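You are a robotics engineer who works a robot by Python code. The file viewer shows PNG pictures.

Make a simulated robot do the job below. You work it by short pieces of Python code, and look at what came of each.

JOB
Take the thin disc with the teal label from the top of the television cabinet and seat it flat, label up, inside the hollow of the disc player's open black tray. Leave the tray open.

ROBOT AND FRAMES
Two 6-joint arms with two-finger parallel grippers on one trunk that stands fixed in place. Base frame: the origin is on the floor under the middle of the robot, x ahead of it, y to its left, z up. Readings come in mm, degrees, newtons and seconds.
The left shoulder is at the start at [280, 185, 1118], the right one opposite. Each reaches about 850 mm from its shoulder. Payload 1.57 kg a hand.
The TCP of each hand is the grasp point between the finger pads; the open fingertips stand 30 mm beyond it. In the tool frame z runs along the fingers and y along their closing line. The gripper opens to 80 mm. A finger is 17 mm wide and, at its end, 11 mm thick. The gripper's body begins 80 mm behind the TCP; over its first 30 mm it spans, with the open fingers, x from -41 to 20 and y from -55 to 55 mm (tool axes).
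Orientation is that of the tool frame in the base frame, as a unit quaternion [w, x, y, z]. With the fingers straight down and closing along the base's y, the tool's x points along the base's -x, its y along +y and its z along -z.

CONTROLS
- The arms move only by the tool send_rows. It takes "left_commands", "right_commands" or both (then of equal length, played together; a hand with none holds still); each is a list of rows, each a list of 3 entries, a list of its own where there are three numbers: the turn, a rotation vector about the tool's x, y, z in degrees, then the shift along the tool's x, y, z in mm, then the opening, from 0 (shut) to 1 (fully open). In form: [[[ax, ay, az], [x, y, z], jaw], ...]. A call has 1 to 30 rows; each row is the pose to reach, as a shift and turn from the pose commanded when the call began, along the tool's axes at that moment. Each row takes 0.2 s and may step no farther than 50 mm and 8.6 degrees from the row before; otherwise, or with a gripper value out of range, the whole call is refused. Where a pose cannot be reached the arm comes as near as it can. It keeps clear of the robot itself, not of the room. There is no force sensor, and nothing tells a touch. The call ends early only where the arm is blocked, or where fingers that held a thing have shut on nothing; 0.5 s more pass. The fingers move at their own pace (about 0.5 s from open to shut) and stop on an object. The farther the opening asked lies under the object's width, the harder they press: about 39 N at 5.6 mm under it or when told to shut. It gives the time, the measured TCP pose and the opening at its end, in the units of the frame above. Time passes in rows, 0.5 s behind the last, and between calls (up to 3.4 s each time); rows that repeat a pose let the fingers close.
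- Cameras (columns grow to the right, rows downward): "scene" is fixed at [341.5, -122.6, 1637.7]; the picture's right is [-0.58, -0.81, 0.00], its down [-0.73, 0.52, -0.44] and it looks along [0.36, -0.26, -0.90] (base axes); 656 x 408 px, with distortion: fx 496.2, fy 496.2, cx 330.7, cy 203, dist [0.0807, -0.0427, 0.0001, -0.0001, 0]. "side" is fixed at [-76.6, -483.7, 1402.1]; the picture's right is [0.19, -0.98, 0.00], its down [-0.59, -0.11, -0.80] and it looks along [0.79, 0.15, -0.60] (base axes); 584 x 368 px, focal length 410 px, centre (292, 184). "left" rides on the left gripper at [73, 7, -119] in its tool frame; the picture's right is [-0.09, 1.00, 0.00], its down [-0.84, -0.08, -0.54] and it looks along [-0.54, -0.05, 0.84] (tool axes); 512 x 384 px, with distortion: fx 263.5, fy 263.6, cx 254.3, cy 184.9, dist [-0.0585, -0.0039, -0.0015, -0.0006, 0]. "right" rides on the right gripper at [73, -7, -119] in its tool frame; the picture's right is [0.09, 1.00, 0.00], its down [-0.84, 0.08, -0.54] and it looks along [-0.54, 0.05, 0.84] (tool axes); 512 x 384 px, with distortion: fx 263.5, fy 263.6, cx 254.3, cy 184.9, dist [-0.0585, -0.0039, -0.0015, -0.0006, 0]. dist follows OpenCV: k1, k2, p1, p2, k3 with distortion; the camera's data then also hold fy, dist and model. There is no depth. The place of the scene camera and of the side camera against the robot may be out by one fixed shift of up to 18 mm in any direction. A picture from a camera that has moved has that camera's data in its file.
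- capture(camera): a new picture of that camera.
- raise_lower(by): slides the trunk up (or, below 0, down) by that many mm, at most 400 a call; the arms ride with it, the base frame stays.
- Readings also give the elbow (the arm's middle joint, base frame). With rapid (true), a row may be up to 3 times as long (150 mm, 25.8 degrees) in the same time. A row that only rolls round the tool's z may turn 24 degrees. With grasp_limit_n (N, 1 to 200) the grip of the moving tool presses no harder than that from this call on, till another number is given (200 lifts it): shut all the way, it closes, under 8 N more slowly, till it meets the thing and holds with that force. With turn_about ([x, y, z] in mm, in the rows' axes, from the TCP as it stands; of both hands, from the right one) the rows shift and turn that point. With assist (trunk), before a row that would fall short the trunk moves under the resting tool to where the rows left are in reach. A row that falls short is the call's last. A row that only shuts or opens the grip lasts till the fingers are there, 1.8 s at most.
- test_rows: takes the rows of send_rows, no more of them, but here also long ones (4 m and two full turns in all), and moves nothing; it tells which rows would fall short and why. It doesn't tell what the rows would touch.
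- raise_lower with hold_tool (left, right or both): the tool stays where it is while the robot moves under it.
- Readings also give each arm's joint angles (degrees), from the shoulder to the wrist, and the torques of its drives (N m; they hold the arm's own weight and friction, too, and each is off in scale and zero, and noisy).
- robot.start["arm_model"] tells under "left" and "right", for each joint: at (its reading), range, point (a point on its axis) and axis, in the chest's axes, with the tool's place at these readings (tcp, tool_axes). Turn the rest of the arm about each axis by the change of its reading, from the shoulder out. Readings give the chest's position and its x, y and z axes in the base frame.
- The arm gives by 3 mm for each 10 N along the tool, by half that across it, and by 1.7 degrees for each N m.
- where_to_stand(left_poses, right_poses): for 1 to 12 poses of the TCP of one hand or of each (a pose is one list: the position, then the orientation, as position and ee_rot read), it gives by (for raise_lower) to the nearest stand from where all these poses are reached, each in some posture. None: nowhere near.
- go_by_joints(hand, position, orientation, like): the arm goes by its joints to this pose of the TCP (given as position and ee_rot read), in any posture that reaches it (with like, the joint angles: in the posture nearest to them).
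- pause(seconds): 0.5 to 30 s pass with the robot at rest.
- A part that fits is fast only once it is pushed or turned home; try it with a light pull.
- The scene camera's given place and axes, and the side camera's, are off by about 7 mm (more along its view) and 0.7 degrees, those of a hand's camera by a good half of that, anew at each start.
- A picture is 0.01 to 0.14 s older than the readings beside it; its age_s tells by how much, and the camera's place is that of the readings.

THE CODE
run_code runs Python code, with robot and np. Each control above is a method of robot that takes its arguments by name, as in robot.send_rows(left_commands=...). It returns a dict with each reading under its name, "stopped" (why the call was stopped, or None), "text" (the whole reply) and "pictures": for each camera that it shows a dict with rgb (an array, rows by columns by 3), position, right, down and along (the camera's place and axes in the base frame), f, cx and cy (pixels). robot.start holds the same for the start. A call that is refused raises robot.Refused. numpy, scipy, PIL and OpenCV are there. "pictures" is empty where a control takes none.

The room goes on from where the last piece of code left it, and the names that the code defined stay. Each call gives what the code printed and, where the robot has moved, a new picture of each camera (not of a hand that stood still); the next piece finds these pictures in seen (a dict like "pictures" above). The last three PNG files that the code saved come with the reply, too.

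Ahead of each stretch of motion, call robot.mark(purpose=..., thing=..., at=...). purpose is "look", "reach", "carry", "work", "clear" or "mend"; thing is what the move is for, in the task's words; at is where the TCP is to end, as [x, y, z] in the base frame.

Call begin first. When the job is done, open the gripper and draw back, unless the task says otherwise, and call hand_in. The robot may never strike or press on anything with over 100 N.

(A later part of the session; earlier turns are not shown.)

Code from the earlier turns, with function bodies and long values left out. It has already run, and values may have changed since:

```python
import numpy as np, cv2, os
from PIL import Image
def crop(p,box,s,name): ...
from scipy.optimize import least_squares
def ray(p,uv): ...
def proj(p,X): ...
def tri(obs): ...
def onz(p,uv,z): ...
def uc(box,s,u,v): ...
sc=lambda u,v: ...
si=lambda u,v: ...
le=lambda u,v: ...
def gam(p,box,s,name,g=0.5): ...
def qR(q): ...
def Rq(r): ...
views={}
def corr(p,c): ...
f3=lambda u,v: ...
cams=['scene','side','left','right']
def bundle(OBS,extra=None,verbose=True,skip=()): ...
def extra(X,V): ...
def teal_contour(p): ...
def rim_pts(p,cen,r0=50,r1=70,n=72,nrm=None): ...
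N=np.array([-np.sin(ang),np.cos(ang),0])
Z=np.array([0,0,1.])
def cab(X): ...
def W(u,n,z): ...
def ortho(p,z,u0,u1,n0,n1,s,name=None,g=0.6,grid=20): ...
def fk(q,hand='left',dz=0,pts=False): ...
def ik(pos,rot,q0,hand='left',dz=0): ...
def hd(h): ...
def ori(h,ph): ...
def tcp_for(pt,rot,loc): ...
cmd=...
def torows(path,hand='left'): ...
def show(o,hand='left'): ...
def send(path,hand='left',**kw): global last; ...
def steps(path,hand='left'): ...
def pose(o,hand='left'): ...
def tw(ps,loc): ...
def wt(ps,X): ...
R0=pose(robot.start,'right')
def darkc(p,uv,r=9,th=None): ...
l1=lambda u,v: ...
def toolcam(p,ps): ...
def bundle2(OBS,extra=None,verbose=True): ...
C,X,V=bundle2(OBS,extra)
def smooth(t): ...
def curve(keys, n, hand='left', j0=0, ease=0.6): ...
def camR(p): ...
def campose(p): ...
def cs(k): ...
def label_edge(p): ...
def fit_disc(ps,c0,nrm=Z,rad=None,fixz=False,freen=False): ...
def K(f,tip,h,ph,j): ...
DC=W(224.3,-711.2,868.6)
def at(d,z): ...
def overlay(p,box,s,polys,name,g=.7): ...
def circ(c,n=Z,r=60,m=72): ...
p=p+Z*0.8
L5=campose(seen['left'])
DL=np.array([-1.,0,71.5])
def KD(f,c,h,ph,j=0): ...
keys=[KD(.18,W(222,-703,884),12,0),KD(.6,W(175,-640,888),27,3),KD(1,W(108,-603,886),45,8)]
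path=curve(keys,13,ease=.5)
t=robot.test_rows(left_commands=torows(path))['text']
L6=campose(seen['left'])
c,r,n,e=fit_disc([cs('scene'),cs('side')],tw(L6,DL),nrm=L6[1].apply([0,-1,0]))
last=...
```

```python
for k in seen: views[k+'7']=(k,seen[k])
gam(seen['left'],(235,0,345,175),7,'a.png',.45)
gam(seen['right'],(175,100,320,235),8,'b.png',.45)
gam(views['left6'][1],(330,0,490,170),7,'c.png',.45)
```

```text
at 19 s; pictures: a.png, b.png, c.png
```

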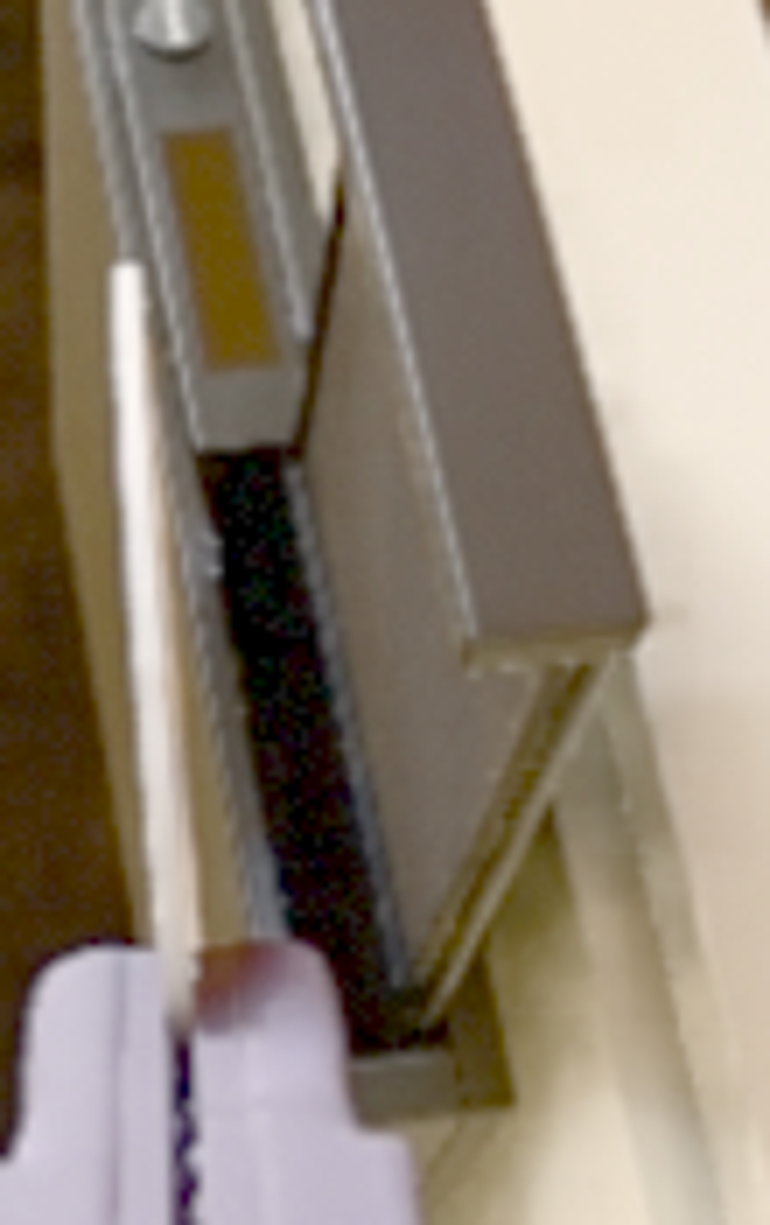

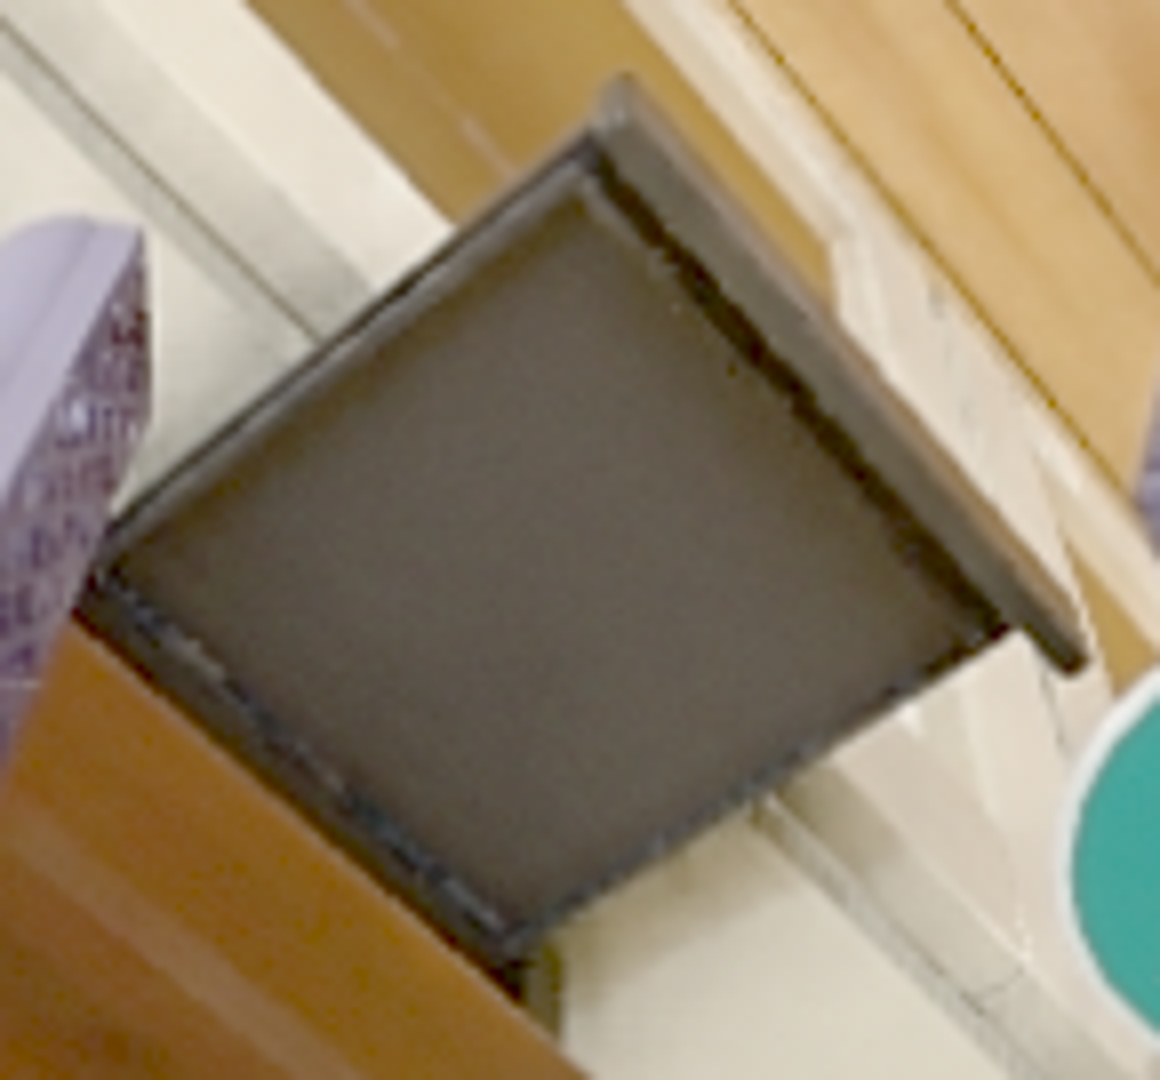

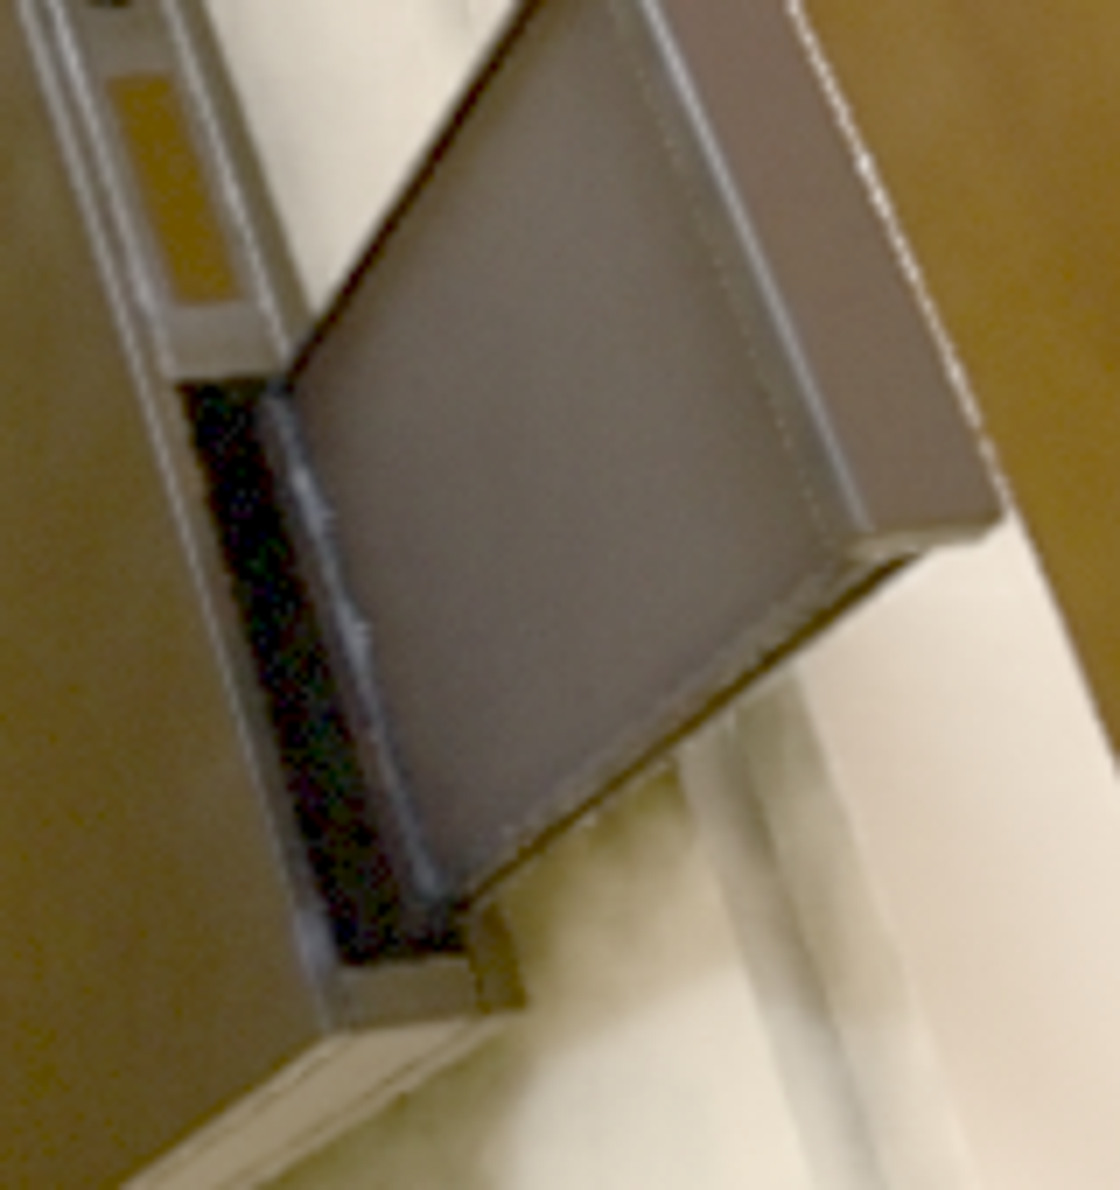

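```python
def avg(cam,n=6):
    ps=[robot.capture(camera=cam)['pictures'][cam] for _ in range(n)]
    q=dict(ps[-1]);q['rgb']=np.mean([p['rgb'] for p in ps],0).round().astype(np.uint8)
    print(cam,np.std([p['position'] for p in ps],0),q['position']-seen[cam]['position'])
    return q
for k in ('left','right'): views[k+'7']=(k,avg(k))
gam(views['left7'][1],(265,10,335,165),10,'a.png',.45)
gam(views['right7'][1],(175,100,320,235),8,'b.png',.45)
```

```text
left [0.00000000e+00 2.84217094e-14 0.00000000e+00] [0. 0. 0.]
right [0.00000000e+00 0.00000000e+00 2.27373675e-13] [0. 0. 0.]
at 19 s; pictures: a.png, b.png
```

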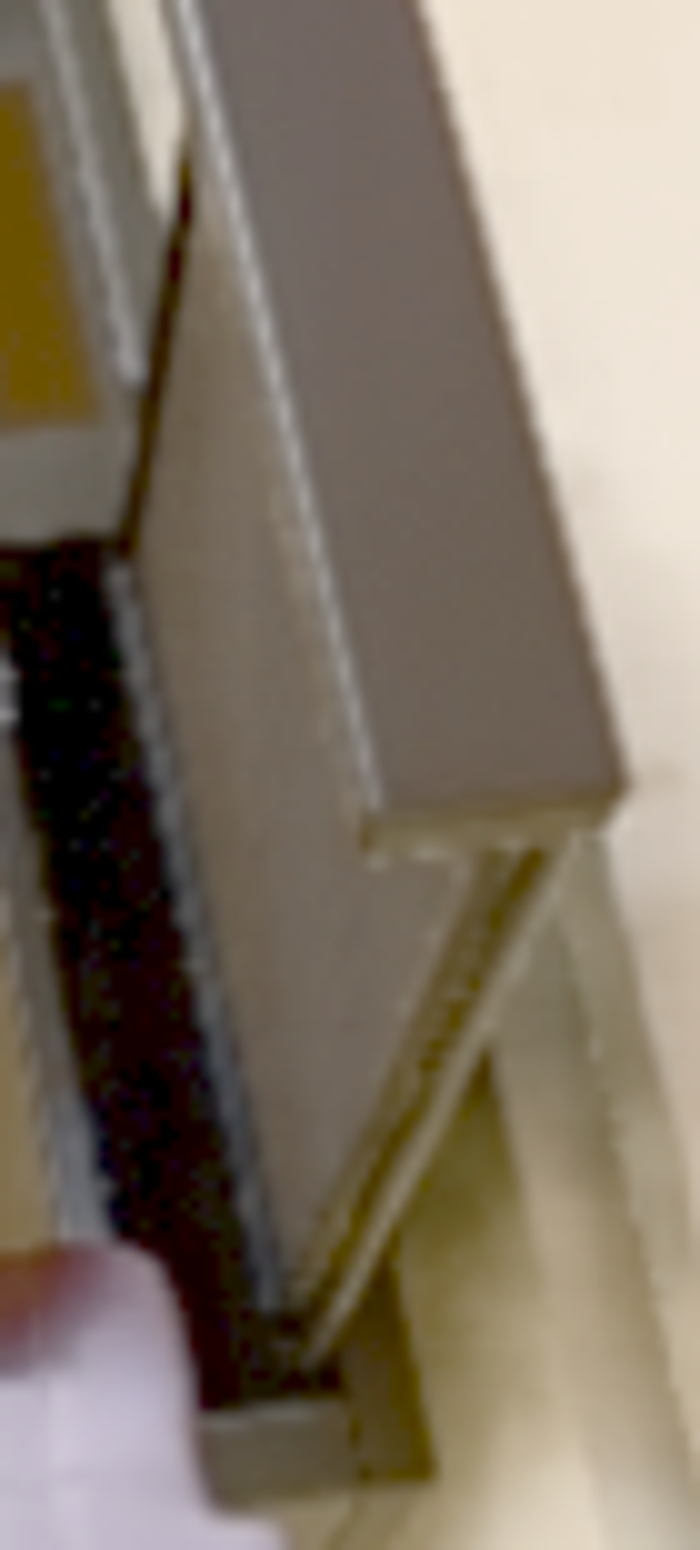

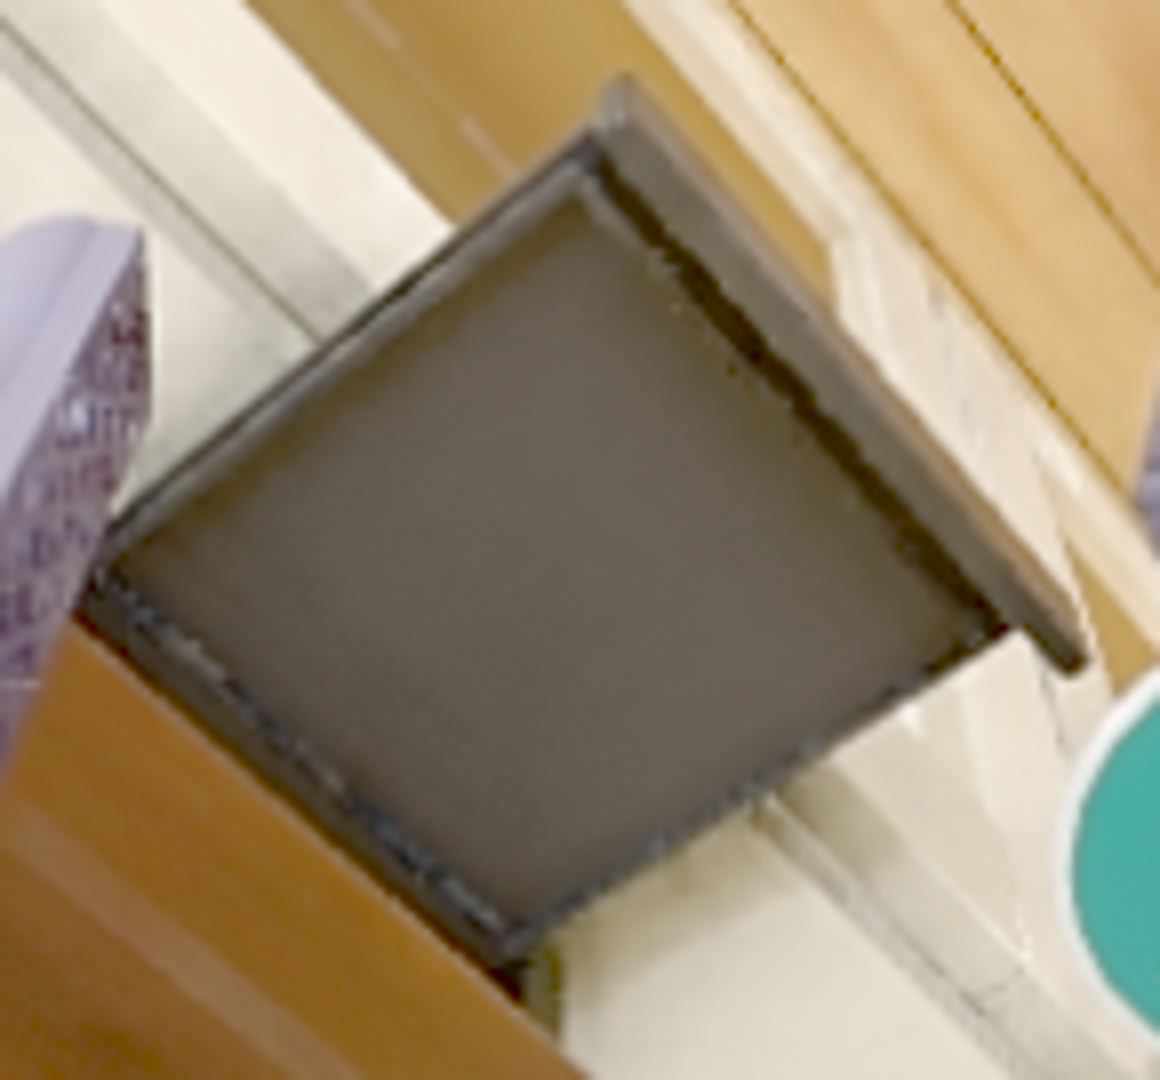

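```python
pn=['uL','uR','nB','nF','nO','pL','pR','zP','zPb','zR','zF','zB','w','psi']
p0=np.array([56,-76,-770,-637,-632,67,-79,685,665,676,672,669,3,0.])
E=[]
def add(v,org,s,spec,*pts,wt_=1):
    for x in pts: E.append((v,spec,np.array(uc(org,s,*x)),wt_))
a=('left7',(265,10),10)
add(*a,(None,'nO','zP'),(190,0),(378,795));add(*a,(None,'nO','zPb'),(418,0),(628,775))
add(*a,('pL','nO','zP'),(380,808));add(*a,('pL','nO','zPb'),(630,790));add(*a,('pL','nF','zP'),(362,860))
add(*a,('uL-w',None,'zR'),(472,862),(293,1290));add(*a,('uL',None,'zF'),(555,855),(305,1350),wt_=.4);add(*a,('uL',None,'zB'),(580,845),(318,1365))
add(*a,('uR',None,'zR'),(183,150),(118,545));add(*a,('uR+w',None,'zF'),(197,200),(137,550))
add(*a,(None,'nB+w','zF'),(140,570),(280,1290));add(*a,(None,'nB','zR'),(105,570),(252,1300))
a=('left6',(330,0),7)
add(*a,(None,'nO','zP'),(648,0),(860,520));add(*a,(None,'nO','zPb'),(790,0),(1003,505))
add(*a,('pL','nO','zP'),(866,533));add(*a,('pL','nO','zPb'),(1005,515));add(*a,('uL',None,'zB'),(925,552),(470,908))
add(*a,('uR',None,'zR'),(522,0),(290,355));add(*a,('uR+w',None,'zF'),(545,0),(295,385))
add(*a,(None,'nB+w','zF'),(298,410),(445,880));add(*a,(None,'nB','zR'),(262,410),(410,890))
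a=('right7',(175,100),8)
add(*a,('uL',None,'zR'),(1005,635),(560,928));add(*a,('uR',None,'zB'),(440,236),(120,515));add(*a,('uR+w',None,'zR'),(580,195),(130,560),wt_=.5)
add(*a,(None,'nB','zR'),(100,590),(500,955),wt_=.5);add(*a,(None,'nB+w','zF'),(125,572),(510,915),wt_=.5);add(*a,(None,'nF','zP'),(610,150),(1068,672))
add(*a,('pL','nF','zP'),(1070,675));add(*a,('pL','nO','zP'),(1088,660));add(*a,('pR','nO','zPb'),(625,72))
a=('side0',(295,255),10)
add(*a,('uL',None,'zR'),(150,428),(590,170));add(*a,('uR',None,'zB'),(540,912),(1005,605));add(*a,('pL','nO','zPb'),(73,465));add(*a,('pR','nO','zPb'),(497,967))
a=('scene0',(385,230),10)
add(*a,('uL',None,'zB'),(172,150),(137,490));add(*a,('uR',None,'zR'),(838,250),(828,600))
vs=['left7','left6','right7','side0','scene0']
def traypt(T,u,n,z):
    c=np.array([-10,-703]);a=np.radians(T['psi']);d=np.array([u,n])-c
    return W(c[0]+d[0]*np.cos(a)-d[1]*np.sin(a),c[1]+d[0]*np.sin(a)+d[1]*np.cos(a),z)
def tres(x):
    T=dict(zip(pn,x));r=[]
    VV={v:corr(corr(views[v][1],C[views[v][0]]),x[14+6*i:20+6*i]) for i,v in enumerate(vs)}
    for i,v in enumerate(vs): r+=list(x[14+6*i:20+6*i]/[1,1,1,.15,.15,.15])
    for v,spec,uv,w_ in E:
        s=[None if k is None else eval(k,{},T) for k in spec]
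        if None not in s: r+=list((proj(VV[v],traypt(T,*s))-uv)/.6*w_)
        else:
            A=traypt(T,*[(-10,-703)[i] if k is None else k for i,k in enumerate(s)]);B=traypt(T,*[(0,-693)[i] if k is None else k for i,k in enumerate(s)])
            nn=np.cross(A-VV[v]['position'],B-A);nn/=np.linalg.norm(nn);r.append(ray(VV[v],uv)@nn*VV[v]['f']/.5*w_)
    tres.VV=VV
    return np.array(r)
s=least_squares(tres,np.r_[p0,np.zeros(30)],loss='soft_l1');T=dict(zip(pn,s.x));sd=np.sqrt(np.diag(np.linalg.inv(s.jac.T@s.jac)))
print(s.cost,len(s.fun),{k:(round(T[k],1),round(sd[i],1)) for i,k in enumerate(pn)});print(s.x[14:].reshape(5,6).round(2));tres(s.x);VV=tres.VV
def rect(u0,u1,n0,n1,z,m=14):
    t=np.linspace(0,1,m);return [traypt(T,u0+(u1-u0)*a,n,z) for a in t for n in(n0,n1)]+[traypt(T,u,n0+(n1-n0)*a,z) for a in t for u in(u0,u1)]
def traypolys(): return [(rect(T['uR']+T['w'],T['uL']-T['w'],T['nB']+T['w'],T['nF']-T['w'],T['zR']),(255,0,0)),(rect(T['pR'],T['pL'],T['nF'],T['nO'],T['zP']),(0,255,0))]
L7=campose(seen['left']);print('tcp',cab(L7[0]),cab(cmd['left'][0]))
nrm=L7[1].apply([0,-1,0])
for ps in ([cs('scene'),cs('side')],[cs('scene'),cs('side'),VV['right7']]):
    c,r,n,e=fit_disc(ps,tw(L7,DL),nrm=nrm);print(cab(c),r,e,wt(L7,c))
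overlay(VV['right7'],(175,100,400,245),6,traypolys()+[(circ(c,nrm),(0,0,255))],'a.png',.45)
overlay(VV['left7'],(235,0,345,175),7,traypolys()+[(circ(c,nrm),(0,0,255))],'b.png',.45)
ortho(VV['right7'],T['zR'],-100,80,-790,-620,6,'c.png',g=.45,grid=10)
```

```text
25.776105777439525 102 {'uL': (np.float64(63.6), np.float64(1.1)), 'uR': (np.float64(-73.7), np.float64(1.2)), 'nB': (np.float64(-783.1), np.float64(2.0)), 'nF': (np.float64(-637.8), np.float64(1.4)), 'nO': (np.float64(-631.9), np.float64(1.3)), 'pL': (np.float64(66.6), np.float64(1.0)), 'pR': (np.float64(-76.3), np.float64(1.3)), 'zP': (np.float64(684.0), np.float64(1.3)), 'zPb': (np.float64(660.5), np.float64(1.4)), 'zR': (np.float64(666.6), np.float64(1.6)), 'zF': (np.float64(665.4), np.float64(1.6)), 'zB': (np.float64(661.3), np.float64(1.7)), 'w': (np.float64(7.6), np.float64(1.2)), 'psi': (np.float64(0.1), np.float64(0.2))}
[[-0.3   0.23  0.68 -0.01  0.16 -0.05]
 [ 0.82 -0.04 -1.24 -0.03  0.25 -0.02]
 [-0.29  0.19 -0.55 -0.06 -0.08  0.06]
 [ 0.04  0.02  0.01 -0.01  0.02  0.  ]
 [-0.01  0.08  0.16 -0.02 -0.03  0.01]]
tcp [ 154.32050648 -552.01367101  741.43600668] [ 157.35899978 -552.22678666  740.95087672]
[ 107.11500778 -601.66011069  734.11206173] 55.567401727161894 0.46143839072419013 [-1.86578127 -1.99013638 68.84276627]
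[ 107.18164904 -602.87099902  733.3081121 ] 55.546204834252435 0.8866469526367737 [-2.77007335 -1.30168276 69.75123425]
at 19 s; pictures: a.png, b.png, c.png
```

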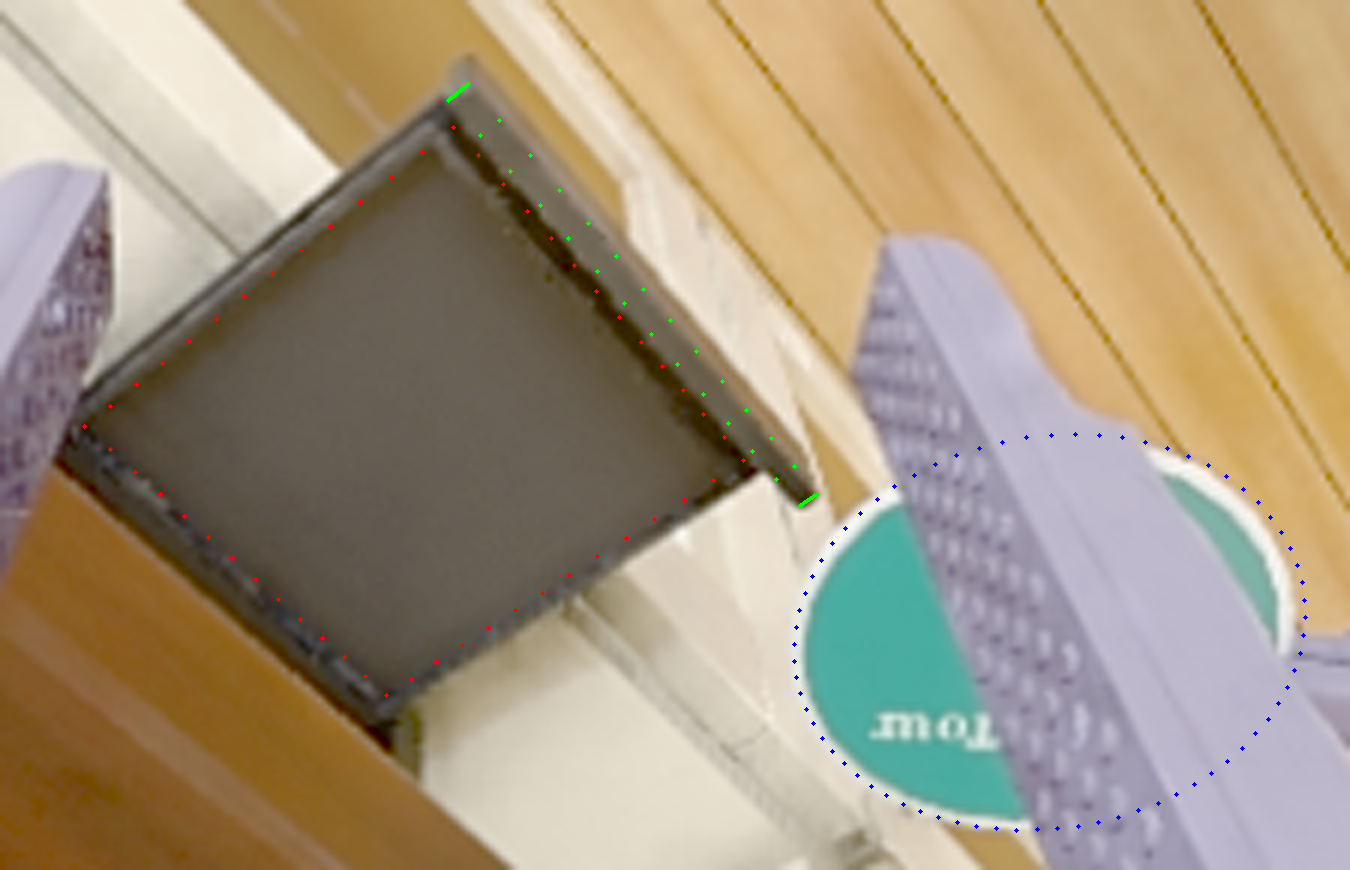

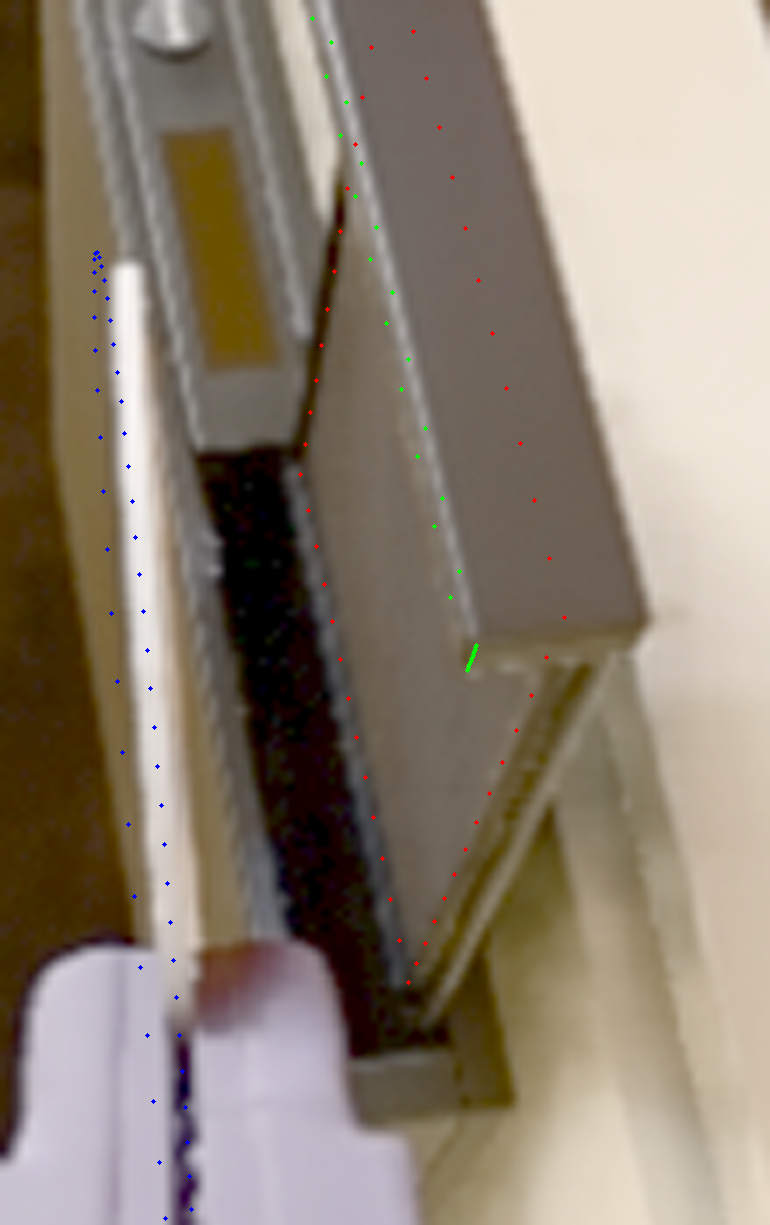

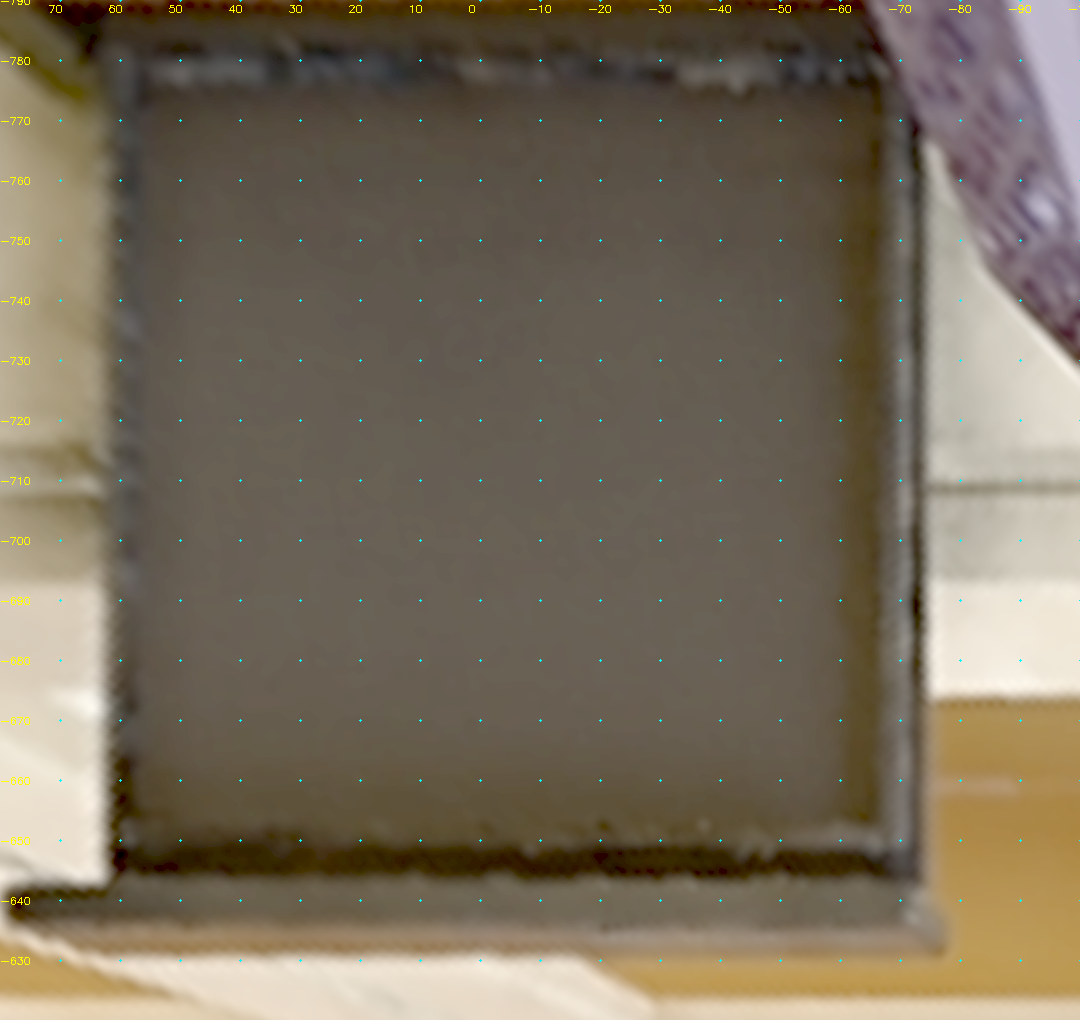

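```python
def plane_img(p,o,a,b,ar,br,s,name,g=.6,grid=20):
    A=np.arange(ar[0],ar[1],1/s);B=np.arange(br[0],br[1],1/s);aa,bb=np.meshgrid(A,B)
    uv=proj(p,(o+aa[...,None]*a+bb[...,None]*b).reshape(-1,3)).reshape(*aa.shape,2).astype(np.float32)
    im=(255*(cv2.remap(p['rgb'],uv[...,0],uv[...,1],cv2.INTER_CUBIC)/255.)**g).astype(np.uint8)
    for u in range(int(np.ceil(ar[0]/grid)*grid),int(ar[1]),grid):
        for n in range(int(np.ceil(br[0]/grid)*grid),int(br[1]),grid): cv2.circle(im,(int((u-ar[0])*s),int((n-br[0])*s)),1,(0,255,255),-1)
        cv2.putText(im,str(u),(int((u-ar[0])*s)-12,12),0,.4,(255,0,0))
    for n in range(int(np.ceil(br[0]/grid)*grid),int(br[1]),grid): cv2.putText(im,str(n),(0,int((n-br[0])*s)+4),0,.4,(255,0,0))
    Image.fromarray(im).save(name)
V={v:corr(p,C[c]) for v,(c,p) in views.items()}
M=L7[1].as_matrix();plane_img(V['scene7'],L7[0],M[:,2],M[:,0],(-300,140),(-90,120),3,'a.png')
M=R0[1].as_matrix();plane_img(V['side0'],tw(R0,[10,0,0]),-M[:,1],M[:,2],(-90,90),(-290,50),3,'b.png')
M=L7[1].as_matrix();plane_img(V['left7'],tw(L7,[8.5,0,0]),M[:,2],M[:,1],(-75,45),(-35,35),9,'c.png',grid=10)
def onn(p,uv,n):
    v=ray(p,uv);return cab(p['position']+v*(n-p['position']@N)/(v@N)).round(1)
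print('slab top',onn(V['left7'],(131,200),-683),'slab bottom',onn(V['left7'],(166,200),-683),'rail bottom',onn(V['left7'],(182,200),-703),onn(V['left4'],(322,50),-703),onn(V['left4'],(315,50),-683))
def tres2(x): return np.r_[tres(x),(x[12]-3.5)/.2]
s2=least_squares(tres2,s.x,loss='soft_l1',f_scale=2);print(s2.cost,dict(zip(pn,s2.x.round(1).tolist())))
```

```text
slab top [ 129.1 -683.   862.9] slab bottom [ 134.5 -683.   827.8] rail bottom [ 132.9 -703.   816.4] [ 176.3 -703.   821.9] [ 177.6 -683.   830.3]
36.98252483662596 {'uL': 62.2, 'uR': -73.0, 'nB': -782.3, 'nF': -638.6, 'nO': -632.6, 'pL': 66.1, 'pR': -76.5, 'zP': 683.8, 'zPb': 660.3, 'zR': 667.9, 'zF': 664.2, 'zB': 660.0, 'w': 3.6, 'psi': 0.1}
at 19 s; pictures: a.png, b.png, c.png
```

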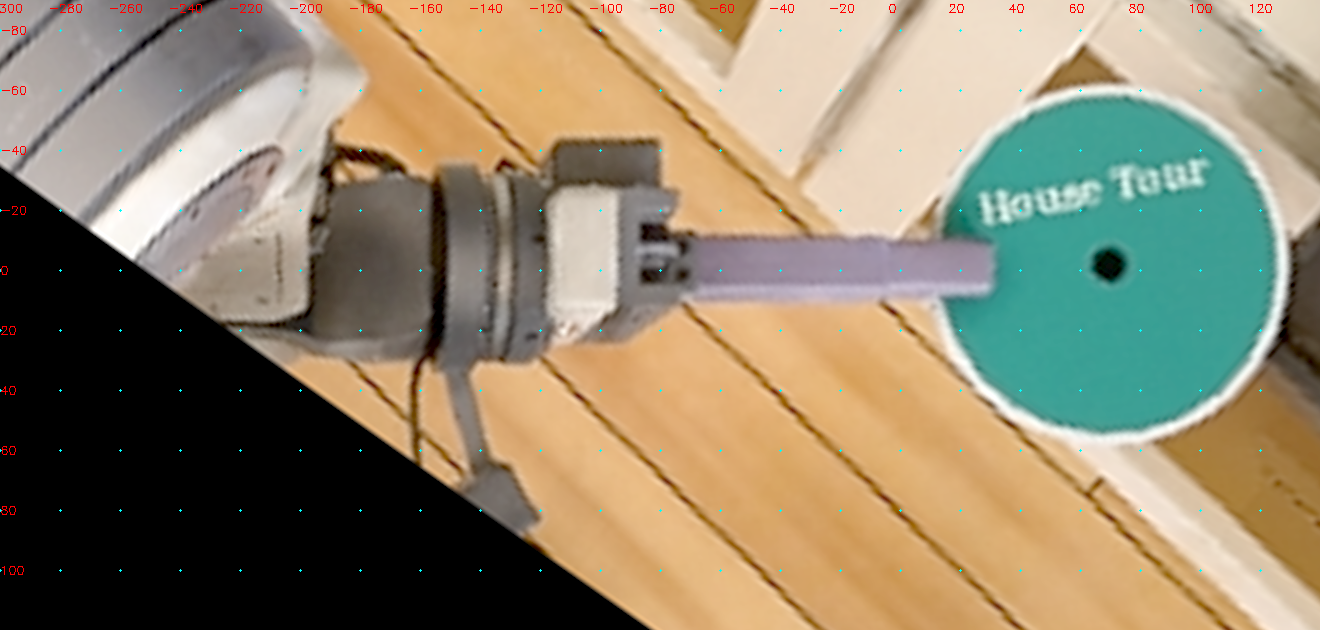

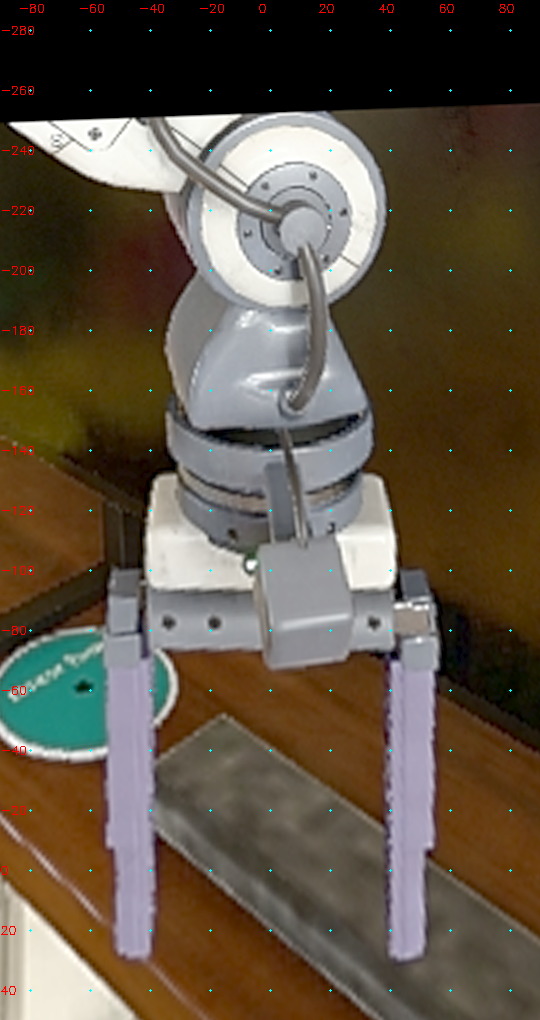

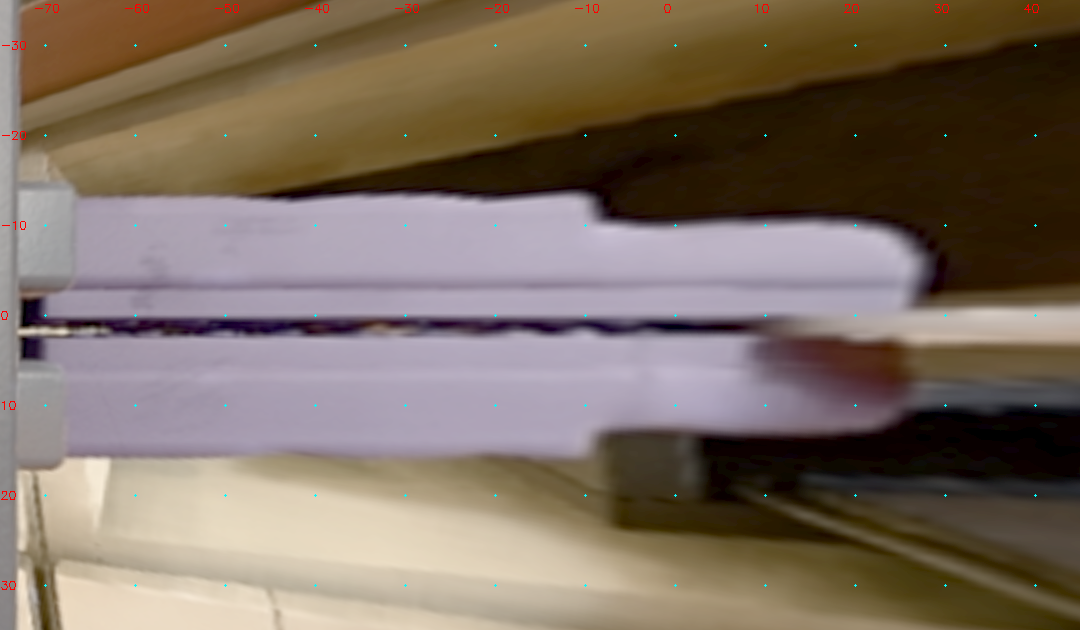

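```python
T=dict(zip(pn,s2.x));tres(s2.x);VV=tres.VV
def boxpts(x,y,z,st=4):
    g=[np.linspace(a,b,max(2,int((b-a)/st)+1)) for a,b in(x,y,z)];return np.stack(np.meshgrid(*g),-1).reshape(-1,3)
def cyl(r,z0,z1): return np.array([[r*np.cos(t),r*np.sin(t),z] for t in np.linspace(0,6.28,36) for z in np.linspace(z0,z1,12)])
BODY=np.concatenate([boxpts((-23,20),(-43,43),(-120,-73)),boxpts((-43,-22),(-30,30),(-118,-80)),cyl(35,-190,-120),cyl(55,-265,-190),boxpts((55,95),(-10,24),(-150,-105))])
def fing(w): return np.concatenate([boxpts((-8.5,8.5),sorted((s*w/2,s*(w/2+t))),z,2) for s in(1,-1) for t,z in((11,(-9,29)),(14,(-73,-9)))])
OB={'slab':((-900,720),(-1100,-683),(829,867.5)),'rail':((-900,720),(-1100,-701),(816,830)),'door':((-900,720),(-1100,-694),(0,648)),'post':((218,720),(-1100,-696),(0,830)),
'plate':((T['pR'],T['pL']),(T['nF'],T['nO']),(T['zPb'],T['zP'])),'floor':((T['uR'],T['uL']),(T['nB'],T['nF']),(T['zB'],T['zF'])),'rimL':((58.5,62.2),(T['nB'],T['nF']),(660,668)),'rimF':((-73,62.2),(-651.5,-647),(660,668)),'knob':((250,286),(-700,-668),(570,607))}
def clear(p,r,w):
    pts=cab(p+r.apply(np.concatenate([BODY,fing(w)])));out={}
    for k,b in OB.items():
        b=np.array(b);d=np.maximum(b[:,0]-pts,pts-b[:,1]);out[k]=round(float((np.linalg.norm(np.maximum(d,0),axis=1)+np.minimum(d.max(1),0)).min()),1)
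    return out
HC=W(-5.4,-714.7,664.2)
def seat(h,ph,lift=0):
    r=ori(h,ph);far=HC+hd(h)*60+Z*lift
    return far-r.apply(DL+[0,1,60]),r
for h in(45,50,53,56):
    p,r=seat(h,13);print(h,clear(p,r,2),'\n  open',clear(p,r,14))
    for ph in(45,52):
        r2=ori(h,ph);near=HC-hd(h)*58+Z*23;p2=near-r2.apply([-1,15,10.5]);print('  ',ph,clear(p2,r2,30),ik(p2,r2,[-60,60,0,88,-60,-30,120],dz=-155)[0].round())
```

```text
45 {'slab': 87.9, 'rail': 88.5, 'door': 28.8, 'post': 102.7, 'plate': 2.4, 'floor': 12.3, 'rimL': 14.3, 'rimF': 14.2, 'knob': 137.7} 
  open {'slab': 87.9, 'rail': 88.5, 'door': 23.2, 'post': 102.7, 'plate': -2.5, 'floor': 6.5, 'rimL': 8.4, 'rimF': 8.3, 'knob': 137.7}
   45 {'slab': 28.7, 'rail': 35.7, 'door': 21.5, 'post': 93.0, 'plate': 13.7, 'floor': 2.1, 'rimL': 16.5, 'rimF': 14.7, 'knob': 188.6} [-65.  66.   0.  74. -82. -17. 154.]
   52 {'slab': 16.6, 'rail': 24.9, 'door': 22.1, 'post': 93.5, 'plate': 15.8, 'floor': 1.6, 'rimL': 16.0, 'rimF': 14.2, 'knob': 197.7} [ -66.   67.    0.   68. -125.  -17.  197.]
50 {'slab': 83.4, 'rail': 82.0, 'door': 28.5, 'post': 87.3, 'plate': 4.7, 'floor': 12.3, 'rimL': 14.2, 'rimF': 14.9, 'knob': 126.5} 
  open {'slab': 83.4, 'rail': 82.0, 'door': 22.8, 'post': 87.3, 'plate': 2.9, 'floor': 6.5, 'rimL': 8.3, 'rimF': 9.1, 'knob': 126.5}
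   45 {'slab': 22.2, 'rail': 28.0, 'door': 19.8, 'post': 76.3, 'plate': 17.7, 'floor': 2.1, 'rimL': 13.8, 'rimF': 17.7, 'knob': 183.0} [-64.  67.   0.  71. -93. -22. 160.]
   52 {'slab': 11.4, 'rail': 17.4, 'door': 20.0, 'post': 78.8, 'plate': 19.6, 'floor': 1.6, 'rimL': 13.3, 'rimF': 17.3, 'knob': 191.8} [ -65.   68.    0.   65. -126.  -22.  193.]
53 {'slab': 81.1, 'rail': 78.3, 'door': 28.5, 'post': 77.5, 'plate': 9.0, 'floor': 12.3, 'rimL': 14.2, 'rimF': 15.9, 'knob': 120.7} 
  open {'slab': 81.1, 'rail': 78.3, 'door': 22.7, 'post': 77.5, 'plate': 8.3, 'floor': 6.5, 'rimL': 8.3, 'rimF': 10.2, 'knob': 120.7}
   45 {'slab': 18.6, 'rail': 23.0, 'door': 19.0, 'post': 66.1, 'plate': 20.3, 'floor': 2.1, 'rimL': 12.5, 'rimF': 19.6, 'knob': 179.6} [-63.  68.   0.  69. -99. -25. 163.]
   52 {'slab': 7.3, 'rail': 12.6, 'door': 19.0, 'post': 69.8, 'plate': 22.2, 'floor': 1.6, 'rimL': 11.8, 'rimF': 19.3, 'knob': 188.7} [ -64.   69.    0.   62. -127.  -25.  191.]
56 {'slab': 78.7, 'rail': 74.8, 'door': 28.5, 'post': 67.7, 'plate': 14.0, 'floor': 12.3, 'rimL': 14.2, 'rimF': 17.1, 'knob': 115.8} 
  open {'slab': 78.7, 'rail': 74.8, 'door': 22.7, 'post': 67.7, 'plate': 13.6, 'floor': 6.5, 'rimL': 8.3, 'rimF': 11.5, 'knob': 115.8}
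   45 {'slab': 14.0, 'rail': 17.8, 'door': 18.5, 'post': 56.1, 'plate': 23.2, 'floor': 2.1, 'rimL': 11.3, 'rimF': 21.8, 'knob': 176.7} [ -62.   69.    0.   66. -104.  -28.  165.]
   52 {'slab': 3.8, 'rail': 7.6, 'door': 18.3, 'post': 61.2, 'plate': 25.1, 'floor': 1.6, 'rimL': 10.5, 'rimF': 21.5, 'knob': 186.1} [ -63.   70.    0.   60. -128.  -29.  190.]
at 19 s; pictures: none, as the robot has not moved
```

```python
HH=52
pS,rS=seat(HH,13,lift=7)
cS=pS+rS.apply(DL);print(cab(cS))
keys=[KD(.4,W(42,-666,726),49,11),KD(.72,cS+Z*22-hd(HH)*6,HH,13),KD(1,cS,HH,13)]
path=curve(keys,15,ease=.5)
for p,r,j in path[::2]:
    d=cab(circ(p+r.apply(DL),r.apply([0,-1,0])));ov=d[(d[:,1]>-645)&(d[:,1]<-625)&(d[:,0]<70)]
    print(cab(p+r.apply(DL)).round(),min(clear(p,r,2).values()),ov[:,2].min() if len(ov) else None)
print(steps(path));t=robot.test_rows(left_commands=torows(path))['text'];print(t)
if 'every row' in t:
    robot.mark(purpose='carry',thing='thin disc with the teal label into the hollow of the open tray',at=seat(HH,13)[0].tolist())
    o=send(path)
```

```text
[  -6.78906372 -715.78525552  685.67143333]
[ 101. -610.  731.] 94.2 722.0872396321435
[  81. -628.  729.] 71.1 721.0372964128734
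[  58. -650.  728.] 47.3 720.323258608162
[  33. -676.  724.] 37.3 721.5801395823859
[   6. -705.  715.] 34.2 None
[  -4. -713.  704.] 27.9 None
[  -6. -715.  694.] 19.2 None
[  -7. -716.  686.] 12.3 None
(np.float64(21.547922786070455), np.float64(0.9962234469782754))
every row is in reach
t 22.7 stopped None | tcp [  47.6 -672.8  701.8] err [ 0.1 -0.7  0. ] rot err [-0.19 -0.16  0.15] w 0.7
 q [-58.2, 76.9, 0.0, 78.4, -45.7, -58.5, 107.7] tau [0.03, -18.19, 0.54, -4.8, 0.3, -0.95, 0.16] chest [280.8, -1.1, 962.4]
at 23 s; pictures: scene, left, side
```

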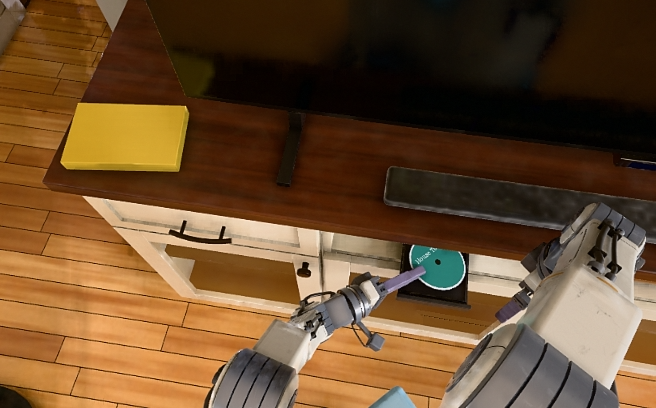

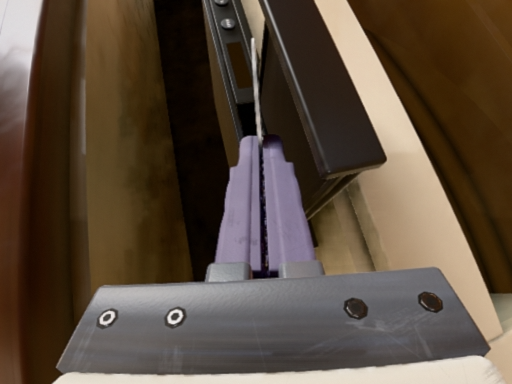

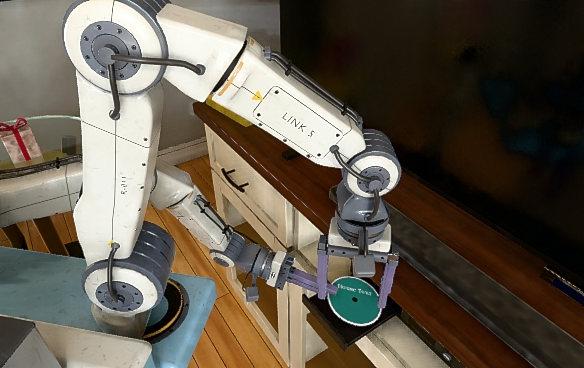

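```python
dV={'right':s2.x[14+12:14+18],'side':s2.x[14+18:14+24],'scene':s2.x[14+24:14+30]}
def snap(tag,n=3):
    out={}
    for k in cams:
        ps=[robot.capture(camera=k)['pictures'][k] for _ in range(n)]
        q=dict(ps[-1]);q['rgb']=np.mean([p['rgb'] for p in ps],0).round().astype(np.uint8)
        views[k+tag]=(k,q);out[k]=corr(q,C[k])
        if k in dV: out[k]=corr(out[k],dV[k])
    print('right cam reading moved',(views['right'+tag][1]['position']-views['right7'][1]['position']).round(2))
    out['right']=dict(VV['right7'],rgb=out['right']['rgb'])
    return out
S=snap('8')
a=cv2.cvtColor(views['right7'][1]['rgb'],cv2.COLOR_RGB2GRAY).astype(np.float32)[0:110,60:260];b=cv2.cvtColor(S['right']['rgb'],cv2.COLOR_RGB2GRAY).astype(np.float32)[0:110,60:260]
print('shift',cv2.phaseCorrelate(a,b,cv2.createHanningWindow(a.shape[::-1],cv2.CV_32F)))
L8=campose(views['left8'][1]);nrm=L8[1].apply([0,-1,0]);print(cab(L8[0]),cab(cmd['left'][0]))
for ks in (['scene','side'],['scene','side','right'],['right'],['side'],['scene']):
    c,r,n,e=fit_disc([S[k] for k in ks],cS+nrm*.5,nrm=nrm,fixz=len(ks)==1);print(ks,cab(c).round(1),round(r,1),round(e,2))
c,r,n,e=fit_disc([S[k] for k in ['scene','side','right']],cS+nrm*.5,nrm=nrm)
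overlay(S['right'],(175,100,330,235),8,traypolys()+[(circ(c,nrm),(0,0,255))],'a.png',.45)
overlay(S['left'],(225,20,395,250),6,traypolys()+[(circ(c,nrm),(0,0,255))],'b.png',.45)
overlay(S['side'],(295,255,410,360),10,traypolys()+[(circ(c,nrm),(0,0,255))],'c.png',.45)
```

```text
right cam reading moved [ 0.6  0.5 -1.1]
shift ((-0.4742878168208762, 0.05479756350425191), 1.0768614584604899)
[  44.72720564 -671.70234106  701.98115482] [  47.49398217 -672.10567379  701.75543371]
['scene', 'side'] [  -8.3 -714.4  688.3] 55.5 0.8
['scene', 'side', 'right'] [  -8.3 -715.1  688.1] 55.4 0.68
['right'] [  -7.3 -718.1  686.2] 55.8 0.17
['side'] [  -7.5 -716.4  686.2] 55.4 0.26
['scene'] [  -8.4 -712.9  686.2] 55.6 0.21
at 23 s; pictures: a.png, b.png, c.png
```

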